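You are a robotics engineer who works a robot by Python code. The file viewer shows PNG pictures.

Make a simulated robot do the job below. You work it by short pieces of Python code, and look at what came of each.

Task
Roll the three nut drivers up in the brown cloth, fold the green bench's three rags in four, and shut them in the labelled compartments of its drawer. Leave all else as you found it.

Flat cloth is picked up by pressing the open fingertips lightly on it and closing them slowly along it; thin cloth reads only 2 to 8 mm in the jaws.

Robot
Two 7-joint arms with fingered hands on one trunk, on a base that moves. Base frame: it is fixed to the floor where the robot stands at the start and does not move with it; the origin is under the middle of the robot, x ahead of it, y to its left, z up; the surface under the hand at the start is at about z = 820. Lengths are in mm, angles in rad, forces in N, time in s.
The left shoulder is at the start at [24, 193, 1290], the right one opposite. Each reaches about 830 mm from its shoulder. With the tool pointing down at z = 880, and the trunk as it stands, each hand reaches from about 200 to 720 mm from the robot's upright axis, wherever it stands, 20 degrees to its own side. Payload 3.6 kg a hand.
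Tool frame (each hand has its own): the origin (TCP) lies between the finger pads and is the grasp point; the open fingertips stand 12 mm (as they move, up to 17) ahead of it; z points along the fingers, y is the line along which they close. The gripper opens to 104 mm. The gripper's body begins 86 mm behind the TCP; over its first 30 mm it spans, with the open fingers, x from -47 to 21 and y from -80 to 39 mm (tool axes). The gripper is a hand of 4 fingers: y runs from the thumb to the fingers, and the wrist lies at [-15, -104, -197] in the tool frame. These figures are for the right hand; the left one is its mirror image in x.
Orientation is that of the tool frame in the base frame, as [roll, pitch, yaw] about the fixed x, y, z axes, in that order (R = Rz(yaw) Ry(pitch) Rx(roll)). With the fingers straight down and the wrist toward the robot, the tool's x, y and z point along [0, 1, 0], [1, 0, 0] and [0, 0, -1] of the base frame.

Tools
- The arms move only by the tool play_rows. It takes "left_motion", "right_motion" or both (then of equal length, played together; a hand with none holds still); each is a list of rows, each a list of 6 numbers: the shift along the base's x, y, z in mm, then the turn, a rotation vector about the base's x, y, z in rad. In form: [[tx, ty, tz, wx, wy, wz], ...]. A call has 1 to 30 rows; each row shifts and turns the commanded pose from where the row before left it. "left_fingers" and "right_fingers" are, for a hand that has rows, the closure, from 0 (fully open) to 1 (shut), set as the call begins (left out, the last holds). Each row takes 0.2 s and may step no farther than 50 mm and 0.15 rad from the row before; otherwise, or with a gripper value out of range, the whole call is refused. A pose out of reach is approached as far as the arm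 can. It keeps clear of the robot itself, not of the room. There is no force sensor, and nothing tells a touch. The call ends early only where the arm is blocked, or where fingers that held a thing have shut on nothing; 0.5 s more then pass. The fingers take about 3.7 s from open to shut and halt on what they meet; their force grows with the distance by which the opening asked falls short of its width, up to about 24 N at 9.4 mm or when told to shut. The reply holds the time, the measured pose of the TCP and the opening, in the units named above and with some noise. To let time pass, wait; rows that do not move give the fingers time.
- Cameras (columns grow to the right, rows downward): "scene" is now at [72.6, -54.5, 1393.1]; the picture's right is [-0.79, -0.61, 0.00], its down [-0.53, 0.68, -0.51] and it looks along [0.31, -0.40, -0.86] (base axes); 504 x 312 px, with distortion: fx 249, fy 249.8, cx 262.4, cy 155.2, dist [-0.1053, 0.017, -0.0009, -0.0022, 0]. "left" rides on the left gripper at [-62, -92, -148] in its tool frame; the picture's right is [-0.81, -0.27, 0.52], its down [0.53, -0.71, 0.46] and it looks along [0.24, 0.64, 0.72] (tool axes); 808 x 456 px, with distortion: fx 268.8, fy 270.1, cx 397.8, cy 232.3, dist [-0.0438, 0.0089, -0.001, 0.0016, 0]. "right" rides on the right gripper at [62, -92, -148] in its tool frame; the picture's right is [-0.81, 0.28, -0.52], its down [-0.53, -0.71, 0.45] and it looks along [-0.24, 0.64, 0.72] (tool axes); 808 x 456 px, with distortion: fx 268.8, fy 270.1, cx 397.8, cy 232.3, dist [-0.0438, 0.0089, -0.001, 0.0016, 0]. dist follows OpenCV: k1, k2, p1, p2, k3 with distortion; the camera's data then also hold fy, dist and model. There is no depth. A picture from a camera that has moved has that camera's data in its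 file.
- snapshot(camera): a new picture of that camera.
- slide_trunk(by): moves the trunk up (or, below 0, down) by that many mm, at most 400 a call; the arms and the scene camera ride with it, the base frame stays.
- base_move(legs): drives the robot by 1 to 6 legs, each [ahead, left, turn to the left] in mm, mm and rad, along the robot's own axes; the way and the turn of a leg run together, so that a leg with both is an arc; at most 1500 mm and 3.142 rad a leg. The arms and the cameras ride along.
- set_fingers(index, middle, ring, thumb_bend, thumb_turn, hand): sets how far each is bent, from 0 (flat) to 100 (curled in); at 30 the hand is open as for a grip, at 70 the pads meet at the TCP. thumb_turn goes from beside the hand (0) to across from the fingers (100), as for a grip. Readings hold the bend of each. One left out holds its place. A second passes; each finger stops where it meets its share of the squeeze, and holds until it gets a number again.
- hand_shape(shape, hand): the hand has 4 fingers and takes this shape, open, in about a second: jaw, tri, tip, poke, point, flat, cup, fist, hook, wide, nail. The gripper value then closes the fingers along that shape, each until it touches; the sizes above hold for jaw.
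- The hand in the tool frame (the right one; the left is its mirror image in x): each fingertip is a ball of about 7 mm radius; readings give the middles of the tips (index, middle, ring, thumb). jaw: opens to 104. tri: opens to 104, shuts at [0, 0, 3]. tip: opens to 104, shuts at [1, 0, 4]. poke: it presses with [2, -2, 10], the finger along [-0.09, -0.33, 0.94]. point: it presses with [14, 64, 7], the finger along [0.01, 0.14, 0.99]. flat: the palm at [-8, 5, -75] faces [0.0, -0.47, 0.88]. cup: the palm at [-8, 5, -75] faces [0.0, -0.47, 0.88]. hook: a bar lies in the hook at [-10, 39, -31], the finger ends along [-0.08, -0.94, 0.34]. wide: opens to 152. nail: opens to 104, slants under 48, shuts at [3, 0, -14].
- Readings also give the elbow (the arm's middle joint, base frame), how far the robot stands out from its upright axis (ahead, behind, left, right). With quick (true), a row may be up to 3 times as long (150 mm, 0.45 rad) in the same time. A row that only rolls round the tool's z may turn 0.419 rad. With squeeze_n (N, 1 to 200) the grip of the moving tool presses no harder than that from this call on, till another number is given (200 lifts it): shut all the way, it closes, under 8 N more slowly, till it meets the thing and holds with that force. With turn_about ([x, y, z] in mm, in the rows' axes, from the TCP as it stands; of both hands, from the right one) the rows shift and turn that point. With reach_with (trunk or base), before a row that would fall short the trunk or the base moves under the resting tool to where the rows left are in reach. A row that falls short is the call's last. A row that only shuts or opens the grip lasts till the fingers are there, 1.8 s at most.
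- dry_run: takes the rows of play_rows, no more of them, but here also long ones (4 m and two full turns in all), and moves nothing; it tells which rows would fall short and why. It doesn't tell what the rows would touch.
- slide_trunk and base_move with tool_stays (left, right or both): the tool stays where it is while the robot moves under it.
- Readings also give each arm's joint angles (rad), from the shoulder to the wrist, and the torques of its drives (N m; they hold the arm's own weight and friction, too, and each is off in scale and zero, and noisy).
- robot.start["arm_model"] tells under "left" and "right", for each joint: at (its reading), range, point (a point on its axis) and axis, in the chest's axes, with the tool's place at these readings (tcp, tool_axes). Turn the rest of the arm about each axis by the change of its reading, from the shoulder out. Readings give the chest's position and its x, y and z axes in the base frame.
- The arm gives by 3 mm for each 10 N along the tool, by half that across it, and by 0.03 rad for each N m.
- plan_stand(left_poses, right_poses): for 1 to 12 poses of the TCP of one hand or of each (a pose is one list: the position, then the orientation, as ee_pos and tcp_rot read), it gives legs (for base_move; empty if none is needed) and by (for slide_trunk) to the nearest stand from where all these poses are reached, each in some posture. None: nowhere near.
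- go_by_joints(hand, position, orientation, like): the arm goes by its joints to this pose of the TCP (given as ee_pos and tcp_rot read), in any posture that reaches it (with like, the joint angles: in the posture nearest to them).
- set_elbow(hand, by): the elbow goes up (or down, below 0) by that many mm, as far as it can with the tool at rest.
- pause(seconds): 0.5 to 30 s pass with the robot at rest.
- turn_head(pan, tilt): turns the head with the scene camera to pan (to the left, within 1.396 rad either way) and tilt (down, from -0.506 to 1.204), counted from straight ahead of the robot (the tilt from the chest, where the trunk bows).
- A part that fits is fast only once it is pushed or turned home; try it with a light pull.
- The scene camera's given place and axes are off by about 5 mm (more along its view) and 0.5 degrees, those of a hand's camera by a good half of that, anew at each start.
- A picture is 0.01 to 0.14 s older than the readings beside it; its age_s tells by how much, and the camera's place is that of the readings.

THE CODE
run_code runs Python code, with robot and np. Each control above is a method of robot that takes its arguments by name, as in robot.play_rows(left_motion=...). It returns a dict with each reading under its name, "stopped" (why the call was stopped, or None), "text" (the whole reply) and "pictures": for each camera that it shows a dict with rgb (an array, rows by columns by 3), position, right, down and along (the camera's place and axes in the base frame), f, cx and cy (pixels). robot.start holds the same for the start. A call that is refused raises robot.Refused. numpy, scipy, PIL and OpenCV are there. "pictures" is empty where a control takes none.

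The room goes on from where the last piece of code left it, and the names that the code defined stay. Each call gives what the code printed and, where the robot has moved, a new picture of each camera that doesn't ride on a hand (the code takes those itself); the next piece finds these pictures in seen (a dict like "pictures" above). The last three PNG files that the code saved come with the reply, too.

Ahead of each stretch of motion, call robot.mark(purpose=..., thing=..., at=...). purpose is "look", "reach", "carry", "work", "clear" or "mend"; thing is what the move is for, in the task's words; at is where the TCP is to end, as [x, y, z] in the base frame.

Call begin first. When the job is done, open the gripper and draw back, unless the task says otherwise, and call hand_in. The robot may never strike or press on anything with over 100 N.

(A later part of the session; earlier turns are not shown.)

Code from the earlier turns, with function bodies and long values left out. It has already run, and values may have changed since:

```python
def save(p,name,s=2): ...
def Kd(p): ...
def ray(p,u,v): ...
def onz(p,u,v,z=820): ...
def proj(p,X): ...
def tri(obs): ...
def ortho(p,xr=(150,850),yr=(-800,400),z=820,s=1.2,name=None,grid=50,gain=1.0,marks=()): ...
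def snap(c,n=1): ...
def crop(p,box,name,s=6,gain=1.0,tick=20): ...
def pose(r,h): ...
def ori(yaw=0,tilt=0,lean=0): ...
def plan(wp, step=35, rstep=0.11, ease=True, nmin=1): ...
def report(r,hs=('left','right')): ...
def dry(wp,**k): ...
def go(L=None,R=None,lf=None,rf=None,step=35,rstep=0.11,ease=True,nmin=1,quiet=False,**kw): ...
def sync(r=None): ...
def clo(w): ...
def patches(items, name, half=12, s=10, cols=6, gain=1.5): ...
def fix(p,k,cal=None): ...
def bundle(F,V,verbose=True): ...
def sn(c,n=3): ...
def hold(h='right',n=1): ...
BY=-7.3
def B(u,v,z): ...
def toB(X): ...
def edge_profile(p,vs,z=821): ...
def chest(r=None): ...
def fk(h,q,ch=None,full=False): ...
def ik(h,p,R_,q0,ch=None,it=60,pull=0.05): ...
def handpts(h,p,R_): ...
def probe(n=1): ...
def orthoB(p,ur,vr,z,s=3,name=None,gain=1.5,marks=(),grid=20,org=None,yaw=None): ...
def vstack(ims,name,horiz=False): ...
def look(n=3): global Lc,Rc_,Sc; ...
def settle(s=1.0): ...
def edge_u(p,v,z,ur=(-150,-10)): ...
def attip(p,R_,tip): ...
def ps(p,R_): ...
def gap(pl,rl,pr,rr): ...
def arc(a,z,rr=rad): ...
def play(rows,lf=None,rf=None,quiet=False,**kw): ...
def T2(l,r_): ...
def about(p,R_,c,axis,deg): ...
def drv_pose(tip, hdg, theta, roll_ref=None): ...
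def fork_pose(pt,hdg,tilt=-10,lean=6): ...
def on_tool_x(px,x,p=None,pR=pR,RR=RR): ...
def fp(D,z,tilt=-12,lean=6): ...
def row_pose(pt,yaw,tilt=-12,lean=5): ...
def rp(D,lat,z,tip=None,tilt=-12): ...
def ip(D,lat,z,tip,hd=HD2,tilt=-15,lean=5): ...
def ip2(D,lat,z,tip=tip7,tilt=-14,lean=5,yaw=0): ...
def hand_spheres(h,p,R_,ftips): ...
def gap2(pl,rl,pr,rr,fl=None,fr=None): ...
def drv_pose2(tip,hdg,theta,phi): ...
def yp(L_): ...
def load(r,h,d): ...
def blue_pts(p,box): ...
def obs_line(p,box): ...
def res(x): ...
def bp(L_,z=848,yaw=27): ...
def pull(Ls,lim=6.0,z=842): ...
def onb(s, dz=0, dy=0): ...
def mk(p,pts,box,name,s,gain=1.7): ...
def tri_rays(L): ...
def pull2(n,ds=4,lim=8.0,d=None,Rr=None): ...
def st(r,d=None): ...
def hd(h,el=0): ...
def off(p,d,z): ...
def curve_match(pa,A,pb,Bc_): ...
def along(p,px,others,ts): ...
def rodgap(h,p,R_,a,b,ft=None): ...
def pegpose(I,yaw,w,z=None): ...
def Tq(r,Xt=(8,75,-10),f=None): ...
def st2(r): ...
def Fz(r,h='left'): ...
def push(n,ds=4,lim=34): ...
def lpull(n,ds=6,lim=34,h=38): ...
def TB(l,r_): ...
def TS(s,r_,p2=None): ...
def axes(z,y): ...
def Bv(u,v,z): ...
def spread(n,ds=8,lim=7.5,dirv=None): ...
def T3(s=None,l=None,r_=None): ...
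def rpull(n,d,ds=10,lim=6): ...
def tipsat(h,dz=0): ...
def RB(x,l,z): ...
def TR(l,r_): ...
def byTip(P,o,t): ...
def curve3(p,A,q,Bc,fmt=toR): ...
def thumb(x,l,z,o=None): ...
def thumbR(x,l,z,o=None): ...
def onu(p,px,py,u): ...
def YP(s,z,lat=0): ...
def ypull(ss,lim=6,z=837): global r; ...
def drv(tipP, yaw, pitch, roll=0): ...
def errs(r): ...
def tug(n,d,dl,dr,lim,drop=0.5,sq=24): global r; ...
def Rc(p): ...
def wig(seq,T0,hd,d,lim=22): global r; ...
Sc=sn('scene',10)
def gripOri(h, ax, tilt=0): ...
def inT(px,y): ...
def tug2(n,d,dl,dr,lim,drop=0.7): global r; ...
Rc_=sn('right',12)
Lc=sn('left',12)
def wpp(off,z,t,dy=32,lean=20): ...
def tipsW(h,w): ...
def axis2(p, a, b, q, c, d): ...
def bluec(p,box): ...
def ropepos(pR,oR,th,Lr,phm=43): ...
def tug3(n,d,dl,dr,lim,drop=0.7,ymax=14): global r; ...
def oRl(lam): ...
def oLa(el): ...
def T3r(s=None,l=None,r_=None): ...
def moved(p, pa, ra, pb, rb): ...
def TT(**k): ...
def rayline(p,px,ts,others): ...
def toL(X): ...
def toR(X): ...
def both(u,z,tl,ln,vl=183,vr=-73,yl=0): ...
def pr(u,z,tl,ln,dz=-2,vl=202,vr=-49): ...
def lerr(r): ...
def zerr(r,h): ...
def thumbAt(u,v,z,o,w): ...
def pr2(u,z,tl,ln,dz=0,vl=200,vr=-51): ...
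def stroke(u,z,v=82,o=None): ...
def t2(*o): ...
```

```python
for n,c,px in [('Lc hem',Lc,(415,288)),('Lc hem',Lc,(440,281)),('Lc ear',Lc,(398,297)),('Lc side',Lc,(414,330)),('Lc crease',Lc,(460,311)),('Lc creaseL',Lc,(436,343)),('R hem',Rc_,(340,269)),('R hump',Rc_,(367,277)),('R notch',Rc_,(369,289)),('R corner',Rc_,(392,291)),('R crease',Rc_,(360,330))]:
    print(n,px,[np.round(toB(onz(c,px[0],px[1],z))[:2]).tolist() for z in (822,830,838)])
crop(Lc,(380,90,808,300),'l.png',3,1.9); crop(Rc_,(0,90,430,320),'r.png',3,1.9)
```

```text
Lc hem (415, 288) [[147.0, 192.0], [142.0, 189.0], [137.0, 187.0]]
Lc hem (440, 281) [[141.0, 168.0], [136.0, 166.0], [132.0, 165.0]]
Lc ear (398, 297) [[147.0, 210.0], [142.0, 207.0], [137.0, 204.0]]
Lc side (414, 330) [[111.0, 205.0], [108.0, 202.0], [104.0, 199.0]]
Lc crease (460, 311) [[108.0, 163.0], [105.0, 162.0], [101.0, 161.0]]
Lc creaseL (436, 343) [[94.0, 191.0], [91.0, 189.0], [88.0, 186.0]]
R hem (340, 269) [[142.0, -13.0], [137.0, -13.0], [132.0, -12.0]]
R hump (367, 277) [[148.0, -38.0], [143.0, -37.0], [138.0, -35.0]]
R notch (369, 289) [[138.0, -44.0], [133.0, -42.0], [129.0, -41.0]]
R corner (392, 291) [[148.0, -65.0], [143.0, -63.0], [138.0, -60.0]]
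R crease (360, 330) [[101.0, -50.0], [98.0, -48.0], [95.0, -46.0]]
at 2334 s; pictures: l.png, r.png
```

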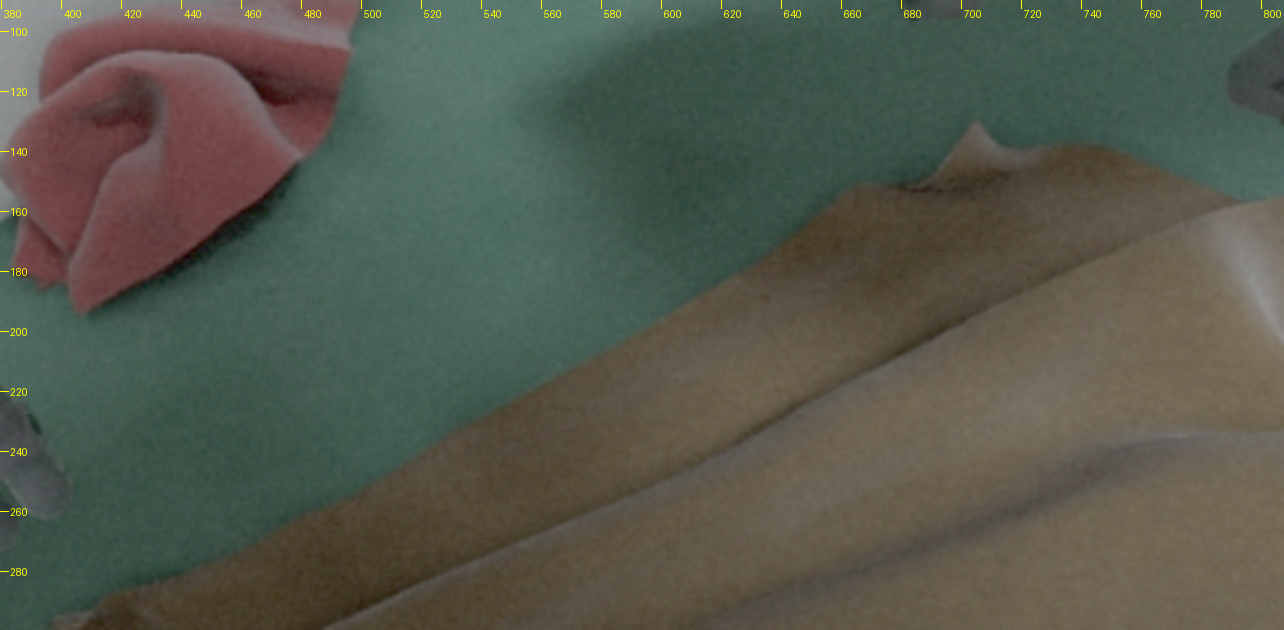

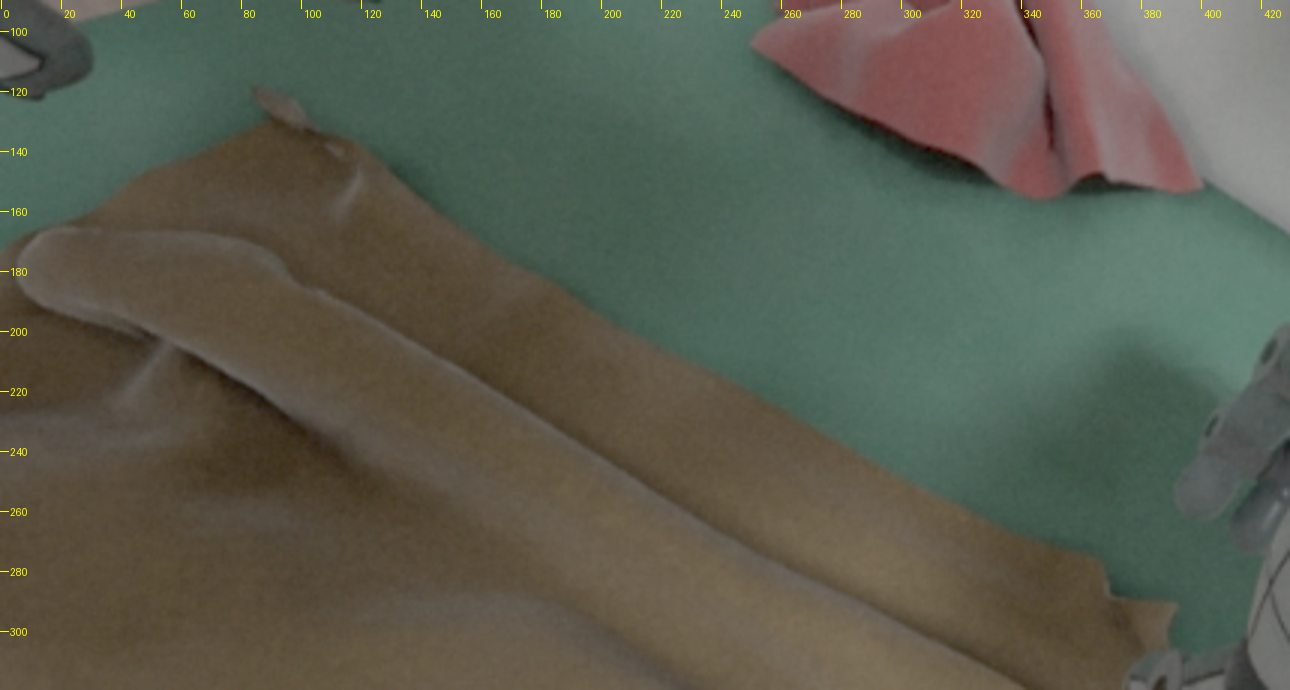

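```python
def pp(uL,uR,z,tl,vl=188,vr=-46,ln=0): return (B(uL,vl,z),ori(BY,tl,-ln)),(B(uR,vr,z),ori(BY,tl,ln))
a0,b0=pp(143,140,850,-3); a1,b1=pp(143,140,833,-3); a2,b2=pp(135,132,833,2)
d_=dry({'left':[a0,a1,a2],'right':[b0,b1,b2]},step=8)
if 'every row' in d_['text']:
    robot.mark(purpose='reach',thing='brown cloth',at=a2[0].tolist())
    r=go(L=[a0,a1],R=[b0,b1],step=[12,5],lf=clo(38),rf=clo(38))
    r=go(L=[a2],R=[b2],step=2,nmin=6,lf=clo(16),rf=clo(16),squeeze_n=7)
    look(4)
    crop(Lc,(340,200,520,340),'l.png',6,2.1); crop(Rc_,(290,200,470,340),'r.png',6,2.1)
```

```text
dry 10 every row is in reach
left fingertips at the last pose, as now bent (base frame): [[671.0, 148.0, 828.0], [673.0, 165.0, 828.0], [676.0, 182.0, 832.0], [621.0, 161.0, 831.0]]
right fingertips at the last pose, as now bent (base frame): [[638.0, -71.0, 828.0], [636.0, -88.0, 828.0], [635.0, -105.0, 832.0], [587.0, -71.0, 831.0]]
left pos [654.3 156.  833.8] err [0.7 0.3 0.8] rerr [-0.2  0.3 -0.1] w 37.8 bend [56.0, 56.0, 55.0, 55.0, 100.0] elbow [289.0, 310.0, 1084.0]
right pos [620.8 -74.5 834.9] err [-0.1  1.5  1.9] rerr [-0.1 -0.1  0.3] w 38.1 bend [55.0, 55.0, 56.0, 55.0, 100.0] elbow [363.9, -275.0, 1181.0]
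["left joints allow a turn about the tool's z of: [1.047, -1.396]", "right joints allow a turn about the tool's z of: [1.222, -0.873]"]
left pos [647.  157.1 833.3] err [1.3 0.4 0.3] rerr [-0.  -0.1 -0.1] w 15.7 bend [64.0, 64.0, 64.0, 64.0, 100.0] elbow [295.0, 307.0, 1089.1]
right pos [612.1 -74.1 833.1] err [-0.9  0.9  0.1] rerr [-0.2 -0.   0.1] w 18.2 bend [69.0, 66.0, 68.0, 64.0, 100.0] elbow [366.0, -274.0, 1184.0]
["left joints allow a turn about the tool's z of: [0.873, -1.396]", "right joints allow a turn about the tool's z of: [1.222, -0.698]"]
at 2338 s; pictures: scene, l.png, r.png
```

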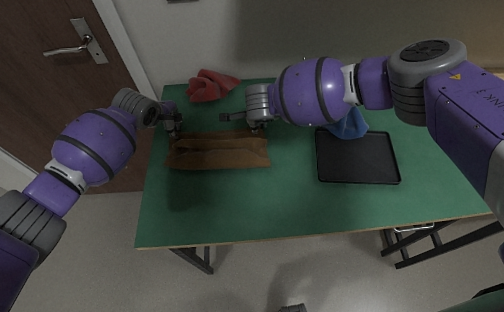

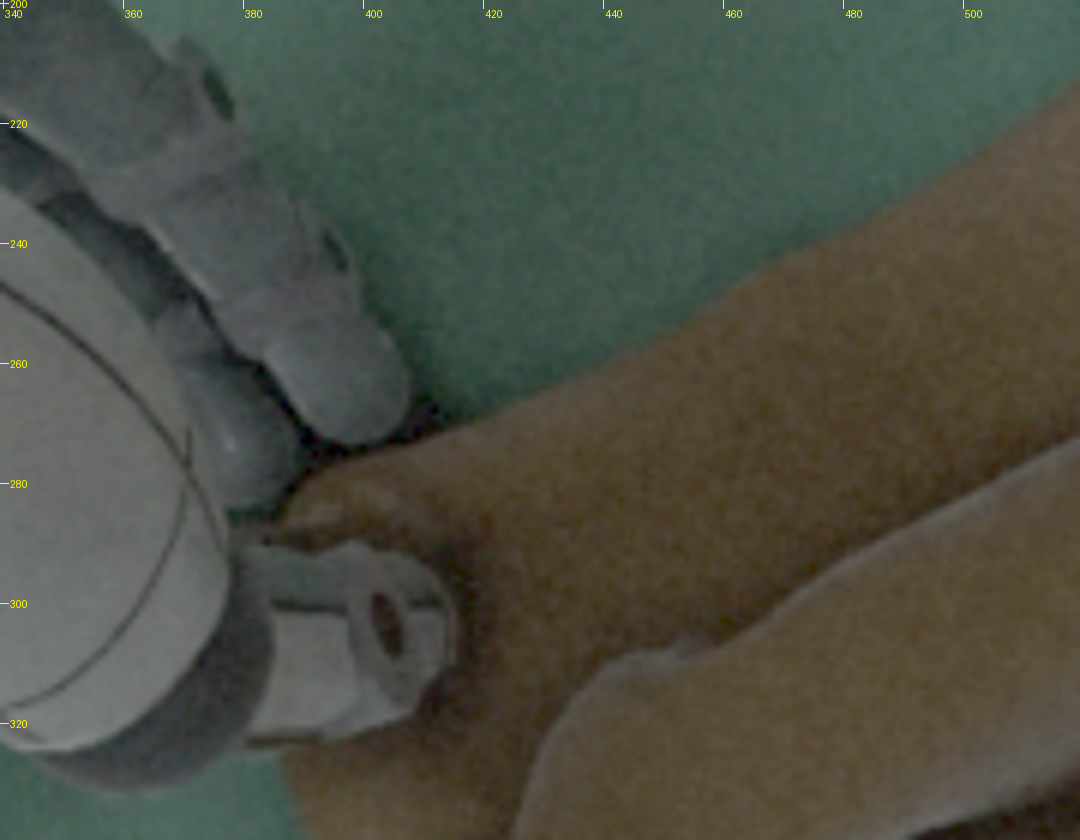

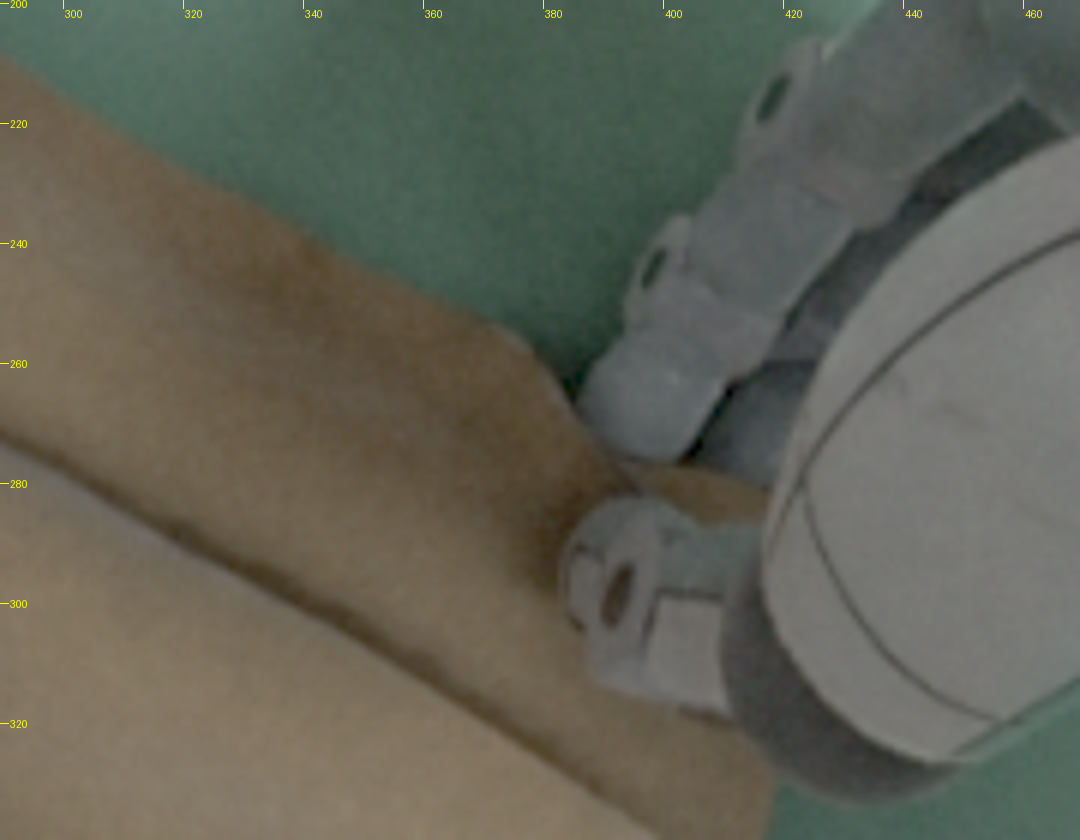

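```python
robot.mark(purpose='work',thing='brown cloth',at=B(100,190,885).tolist())
a,b=pp(132,129,833,2)
r=go(L=[a],R=[b],nmin=5,step=2,lf=1,rf=1,squeeze_n=18)
a0,b0=pp(125,122,855,2,189,-47,4); a1,b1=pp(102,100,885,2,191,-48,10)
r=go(L=[a0,a1],R=[b0,b1],step=8)
look(4)
crop(Lc,(380,130,808,440),'l.png',3,1.9); crop(Rc_,(30,130,470,440),'r.png',3,1.9)
```

```text
left pos [643.9 157.2 834.2] err [1.2 0.1 1.2] rerr [-0.  -0.2 -0.1] w 0.0 bend [71.0, 70.0, 72.0, 70.0, 100.0] elbow [293.0, 310.0, 1088.0]
right pos [610.1 -73.3 833.7] err [0.1 1.3 0.7] rerr [-0.1 -0.2  0.1] w 1.4 bend [70.0, 71.0, 71.0, 70.0, 100.0] elbow [366.0, -275.0, 1184.0]
["left joints allow a turn about the tool's z of: [0.873, -1.396]", "right joints allow a turn about the tool's z of: [1.222, -0.698]"]
left pos [614.2 164.  885.2] err [0.9 0.1 0.2] rerr [-0.1  0.2  0.1] w 0.0 bend [70.0, 70.0, 71.0, 73.0, 100.0] elbow [269.0, 361.0, 1100.0]
right pos [580.4 -72.3 885. ] err [-0.6  0.6  0. ] rerr [ 0.1 -0.2  0.2] w 1.1 bend [70.0, 71.0, 71.0, 70.0, 100.0] elbow [350.0, -334.0, 1211.0]
["left joints allow a turn about the tool's z of: [1.222, -1.92]", "right joints allow a turn about the tool's z of: [1.92, -2.094]"]
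at 2342 s; pictures: scene, l.png, r.png
```

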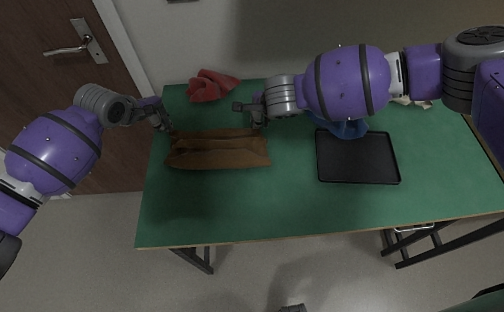

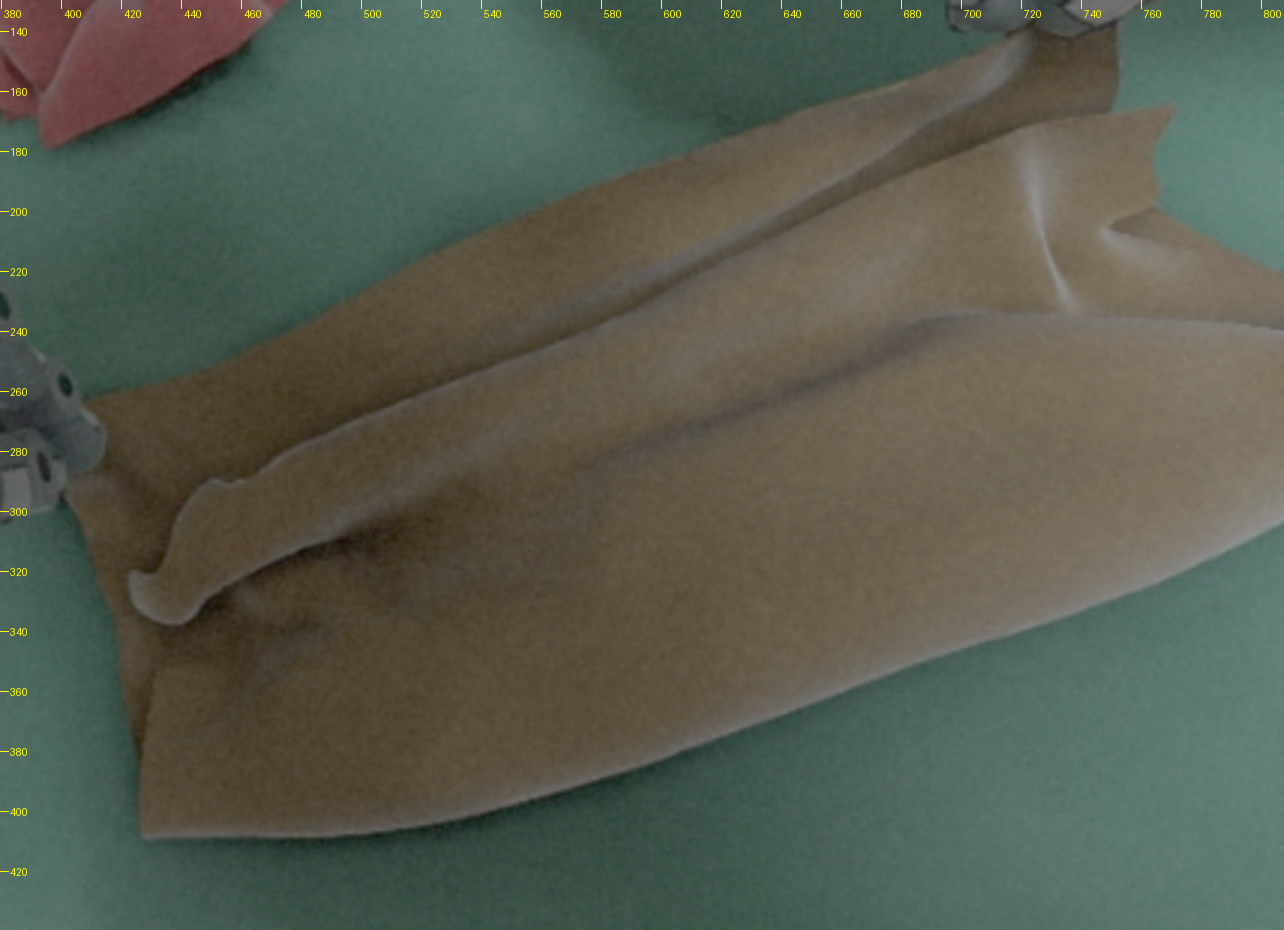

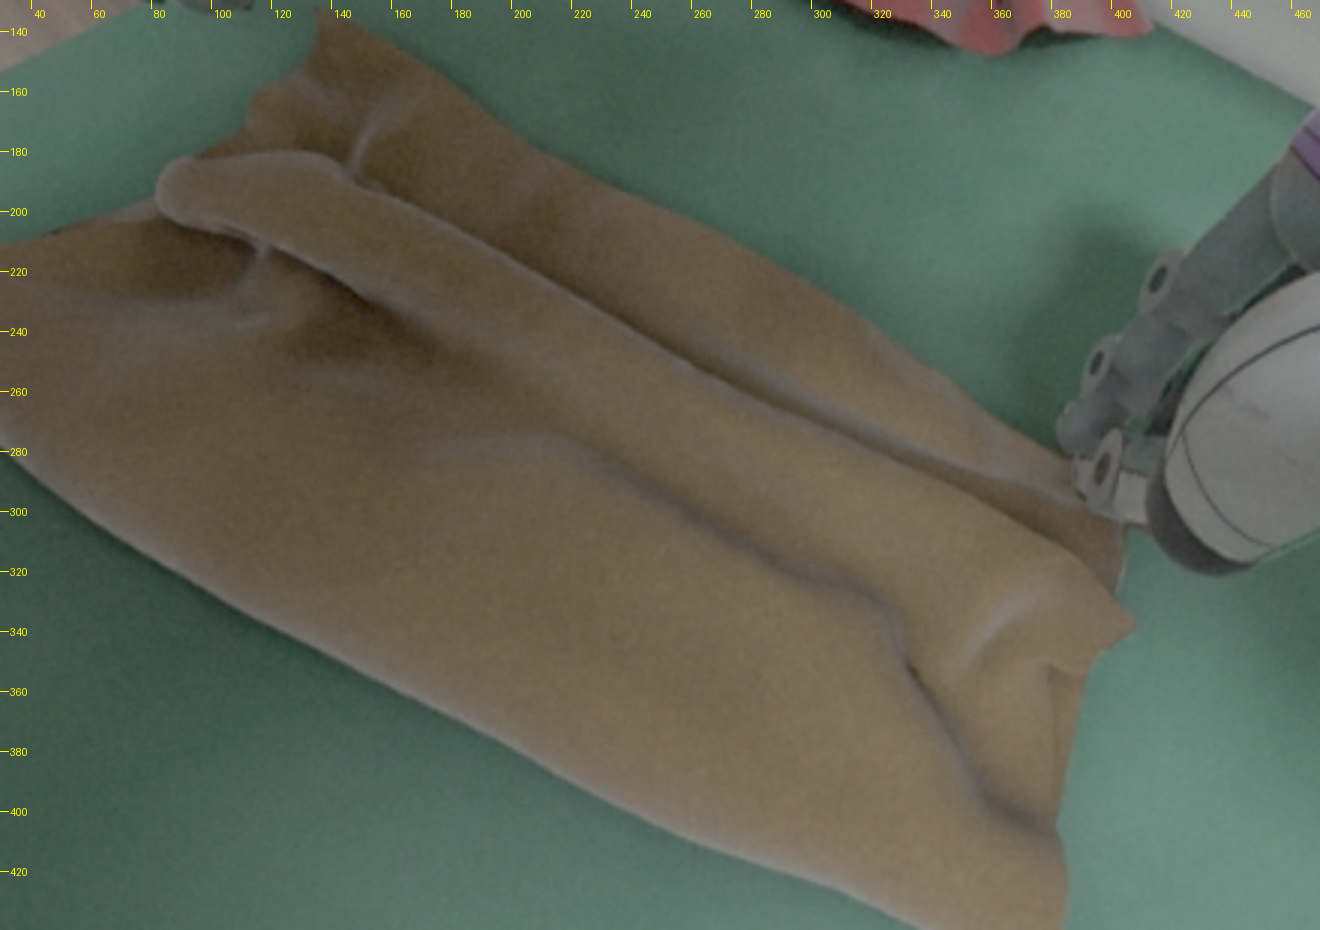

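```python
crop(Lc,(360,220,480,340),'l.png',8,2.1); crop(Rc_,(70,90,220,210),'r.png',8,2.1)
for px in [(135,132),(112,168),(160,153),(200,178)]:
    print(px,[np.round(toB(onz(Rc_,px[0],px[1],z))[:2]).tolist() for z in (822,830,838)])
for px in [(410,262),(440,254),(480,238),(402,293)]:
    print(px,[np.round(toB(onz(Lc,px[0],px[1],z))[:2]).tolist() for z in (822,830,838)])
orthoB(Sc,(-20,180),(-110,260),825,3,'s.png')
```

```text
(135, 132) [[154.0, 222.0], [149.0, 214.0], [143.0, 206.0]]
(112, 168) [[112.0, 203.0], [108.0, 196.0], [104.0, 188.0]]
(160, 153) [[146.0, 190.0], [141.0, 183.0], [136.0, 176.0]]
(200, 178) [[141.0, 146.0], [136.0, 141.0], [131.0, 135.0]]
(410, 262) [[151.0, 183.0], [146.0, 182.0], [141.0, 181.0]]
(440, 254) [[144.0, 154.0], [140.0, 154.0], [135.0, 154.0]]
(480, 238) [[141.0, 114.0], [137.0, 115.0], [132.0, 117.0]]
(402, 293) [[124.0, 201.0], [121.0, 199.0], [117.0, 198.0]]
at 2342 s; pictures: l.png, r.png, s.png
```

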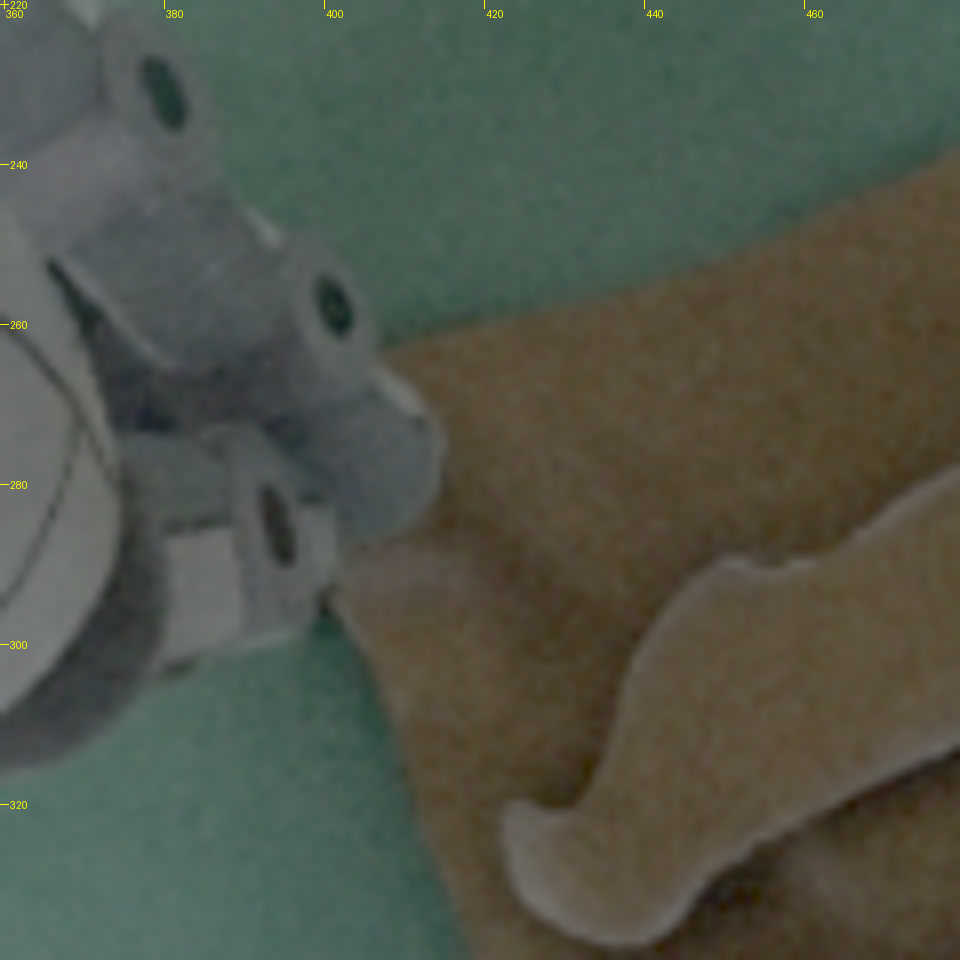

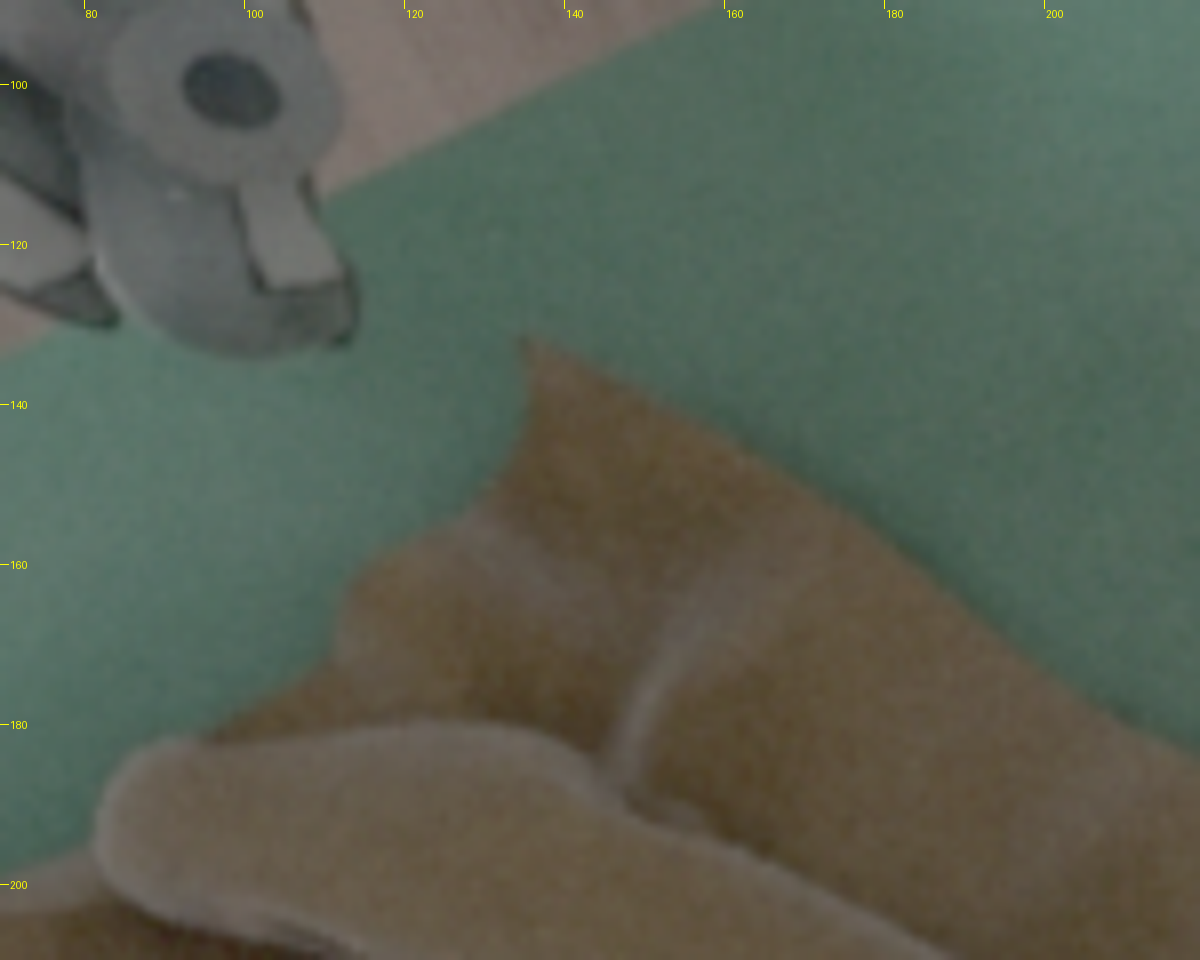

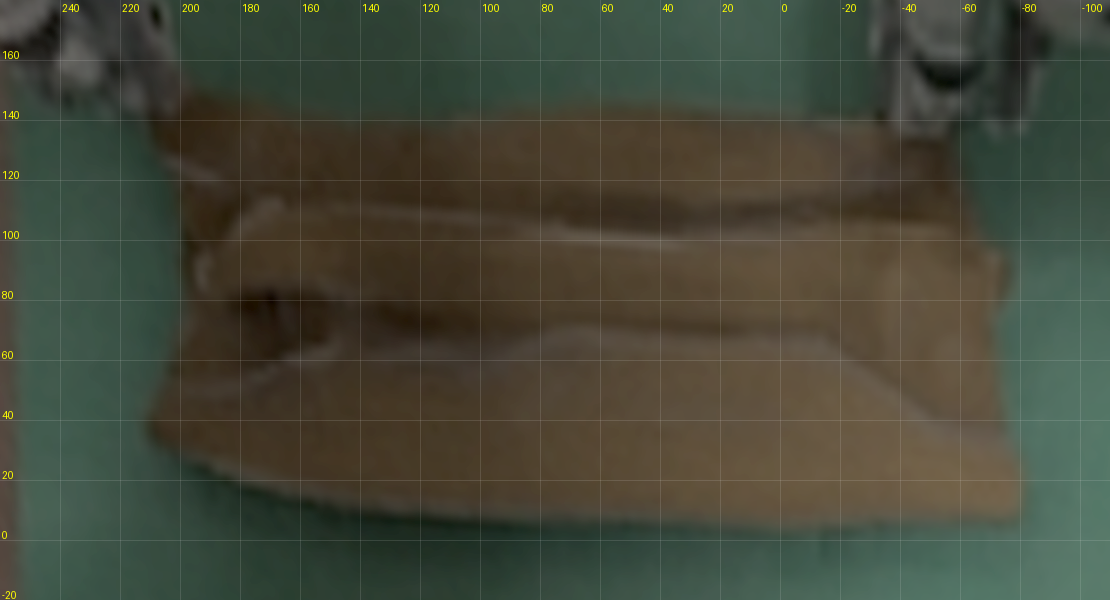

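```python
o1=ori(BY,-2,0); o2=ori(BY,3,0)
a0=(B(138,190,856),o1); a1=(B(141,190,832.5),o1); a2=(B(132,190,832),o2)
robot.mark(purpose='mend',thing='brown cloth',at=a2[0].tolist())
r=go(L=[(B(125,191,875),ori(BY,0,-5)),a0],step=6,nmin=8,lf=clo(40),quiet=True)
r=go(L=[a1],step=6)
r=go(L=[a2],step=2,nmin=7,lf=clo(14),squeeze_n=7)
look(4)
crop(Lc,(340,200,520,340),'l.png',6,2.1); crop(Rc_,(70,90,220,210),'r.png',8,2.1)
```

```text
left pos [653.1 158.3 833.9] err [1.2 0.4 1.4] rerr [-0.1  0.1 -0. ] w 41.2 bend [55.0, 55.0, 55.0, 54.0, 100.0] elbow [290.0, 311.0, 1085.0]
["left joints allow a turn about the tool's z of: [1.047, -1.396]"]
left pos [644.4 159.6 832.4] err [1.4 0.5 0.4] rerr [ 0.1 -0.2 -0. ] w 13.2 bend [70.0, 67.0, 69.0, 65.0, 100.0] elbow [296.0, 309.0, 1090.0]
["left joints allow a turn about the tool's z of: [0.873, -1.396]"]
at 2348 s; pictures: scene, l.png, r.png
```

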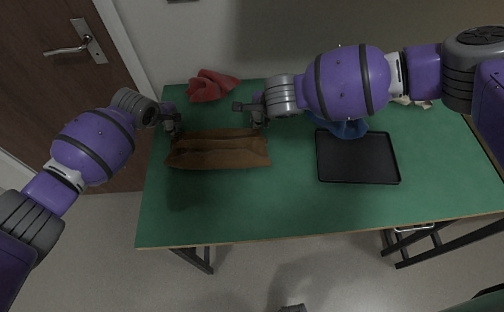

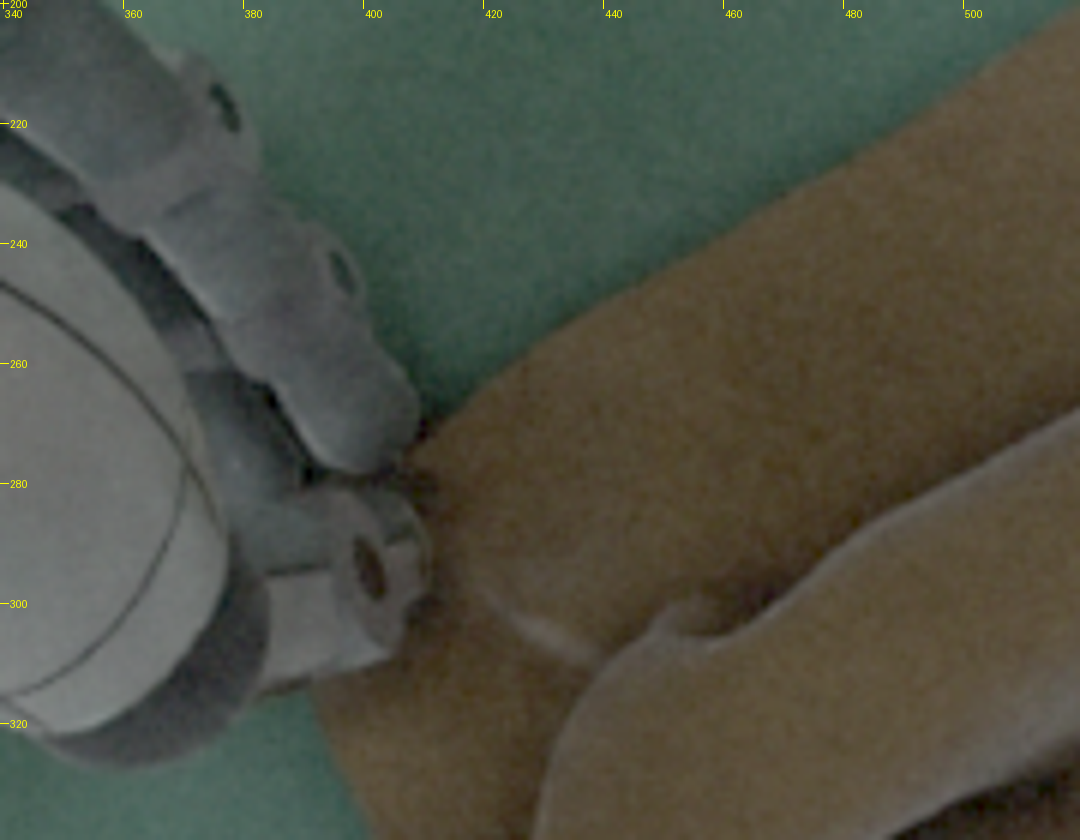

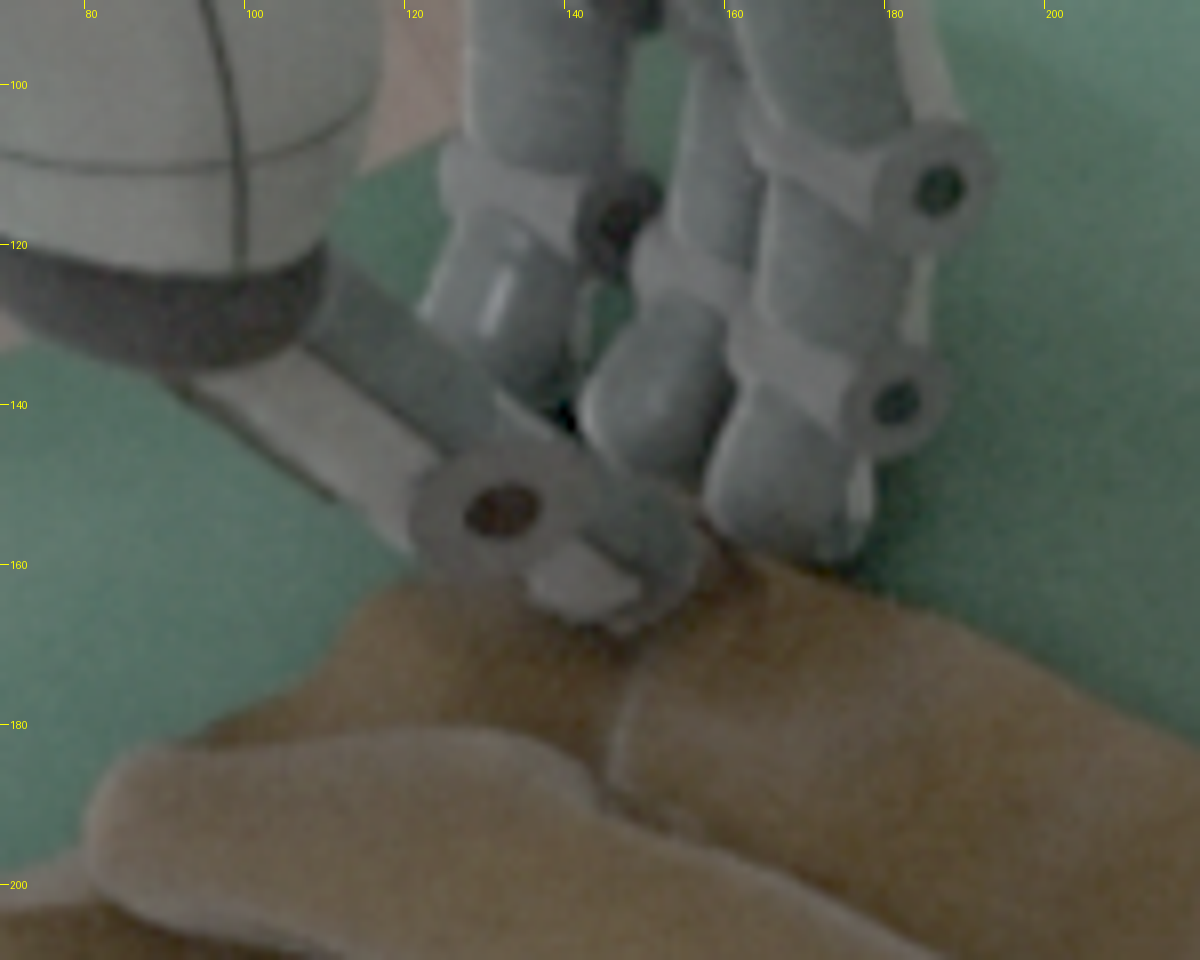

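```python
o1=ori(BY,-4,0); o2=ori(BY,-6,0)
r=go(L=[(B(139,189,841),o1)],step=3,nmin=7,lf=clo(42),quiet=True)
r=go(L=[(B(139,189,832),o1)],step=4)
r=go(L=[(B(128,189,829.8),o2)],step=2,nmin=7,lf=clo(16),squeeze_n=9)
look(4)
crop(Lc,(340,200,520,340),'l.png',6,2.1); crop(Rc_,(70,90,220,210),'r.png',8,2.1)
```

```text
left pos [650.8 157.3 834.4] err [1.  0.1 2.4] rerr [-0.3 -0.1 -0. ] w 42.3 bend [54.0, 54.0, 54.0, 53.0, 100.0] elbow [282.0, 316.0, 1080.0]
["left joints allow a turn about the tool's z of: [1.047, -1.396]"]
left pos [640.8 158.8 831.1] err [1.9 0.2 1.3] rerr [ 0.   0.1 -0.1] w 12.9 bend [68.0, 66.0, 68.0, 65.0, 100.0] elbow [270.0, 324.0, 1073.0]
["left joints allow a turn about the tool's z of: [0.524, -1.571]"]
at 2353 s; pictures: scene, l.png, r.png
```

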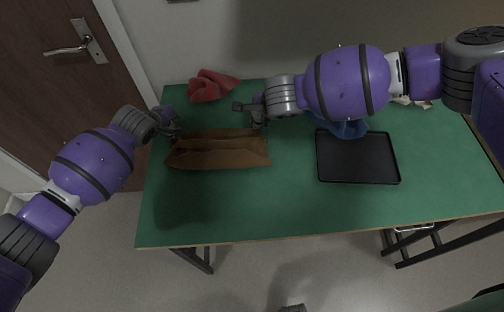

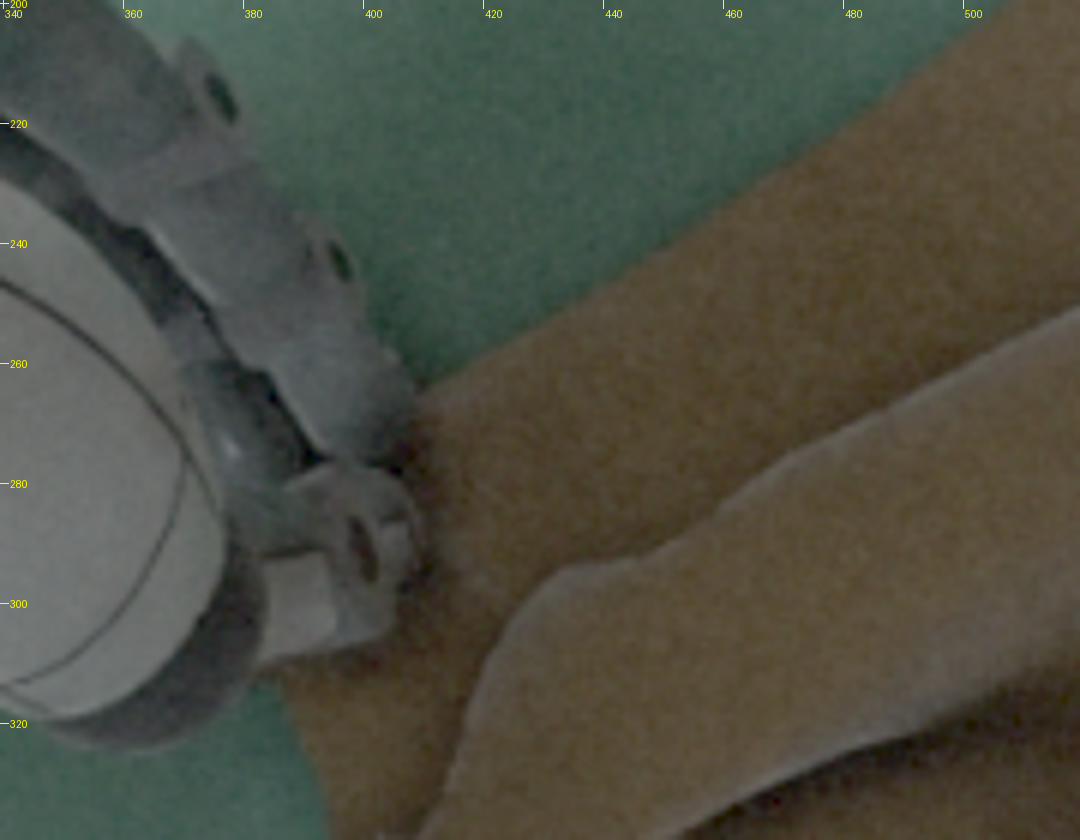

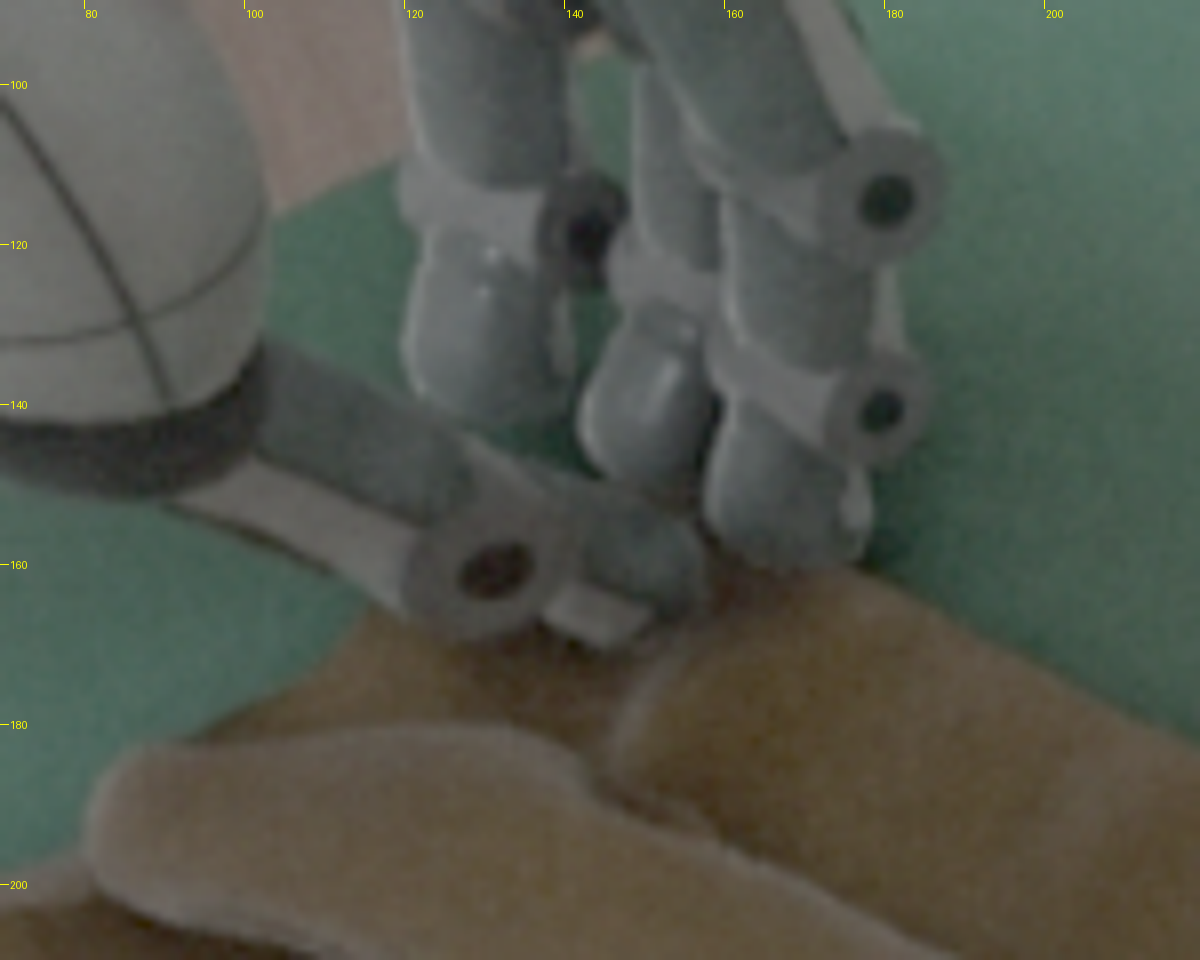

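```python
r=go(L=[(B(128,189,829.5),ori(BY,1,0))],step=2,nmin=3,quiet=True)
r=go(L=[(B(122,189,829.5),ori(BY,3,0))],step=2,nmin=6,lf=1,squeeze_n=18)
r=go(L=[(B(120,190,852),ori(BY,2,-4))],step=5)
look(4)
crop(Lc,(340,200,520,340),'l.png',6,2.1); crop(Rc_,(70,90,220,210),'r.png',8,2.1)
```

```text
left pos [636.8 158.7 834. ] err [ 3.9 -0.7  4.5] rerr [-0.3 -0.8  0. ] w 0.0 bend [69.0, 71.0, 72.0, 70.0, 100.0] elbow [290.0, 317.0, 1089.0]
STOPPED stopped in row 6 (left hand): the held thing left the tool; the commanded pose is now the measured one
["left joints allow a turn about the tool's z of: [1.047, -1.396]", 'stopped in row 6 (left hand): the held thing left the tool; the commanded pose is now the measured one']
left pos [631.6 161.  852.2] err [0.5 0.4 0.2] rerr [-0.1 -0.  -0.1] w 0.0 bend [69.0, 71.0, 71.0, 70.0, 100.0] elbow [283.0, 332.0, 1093.0]
["left joints allow a turn about the tool's z of: [1.047, -1.571]"]
at 2358 s; pictures: scene, l.png, r.png
```

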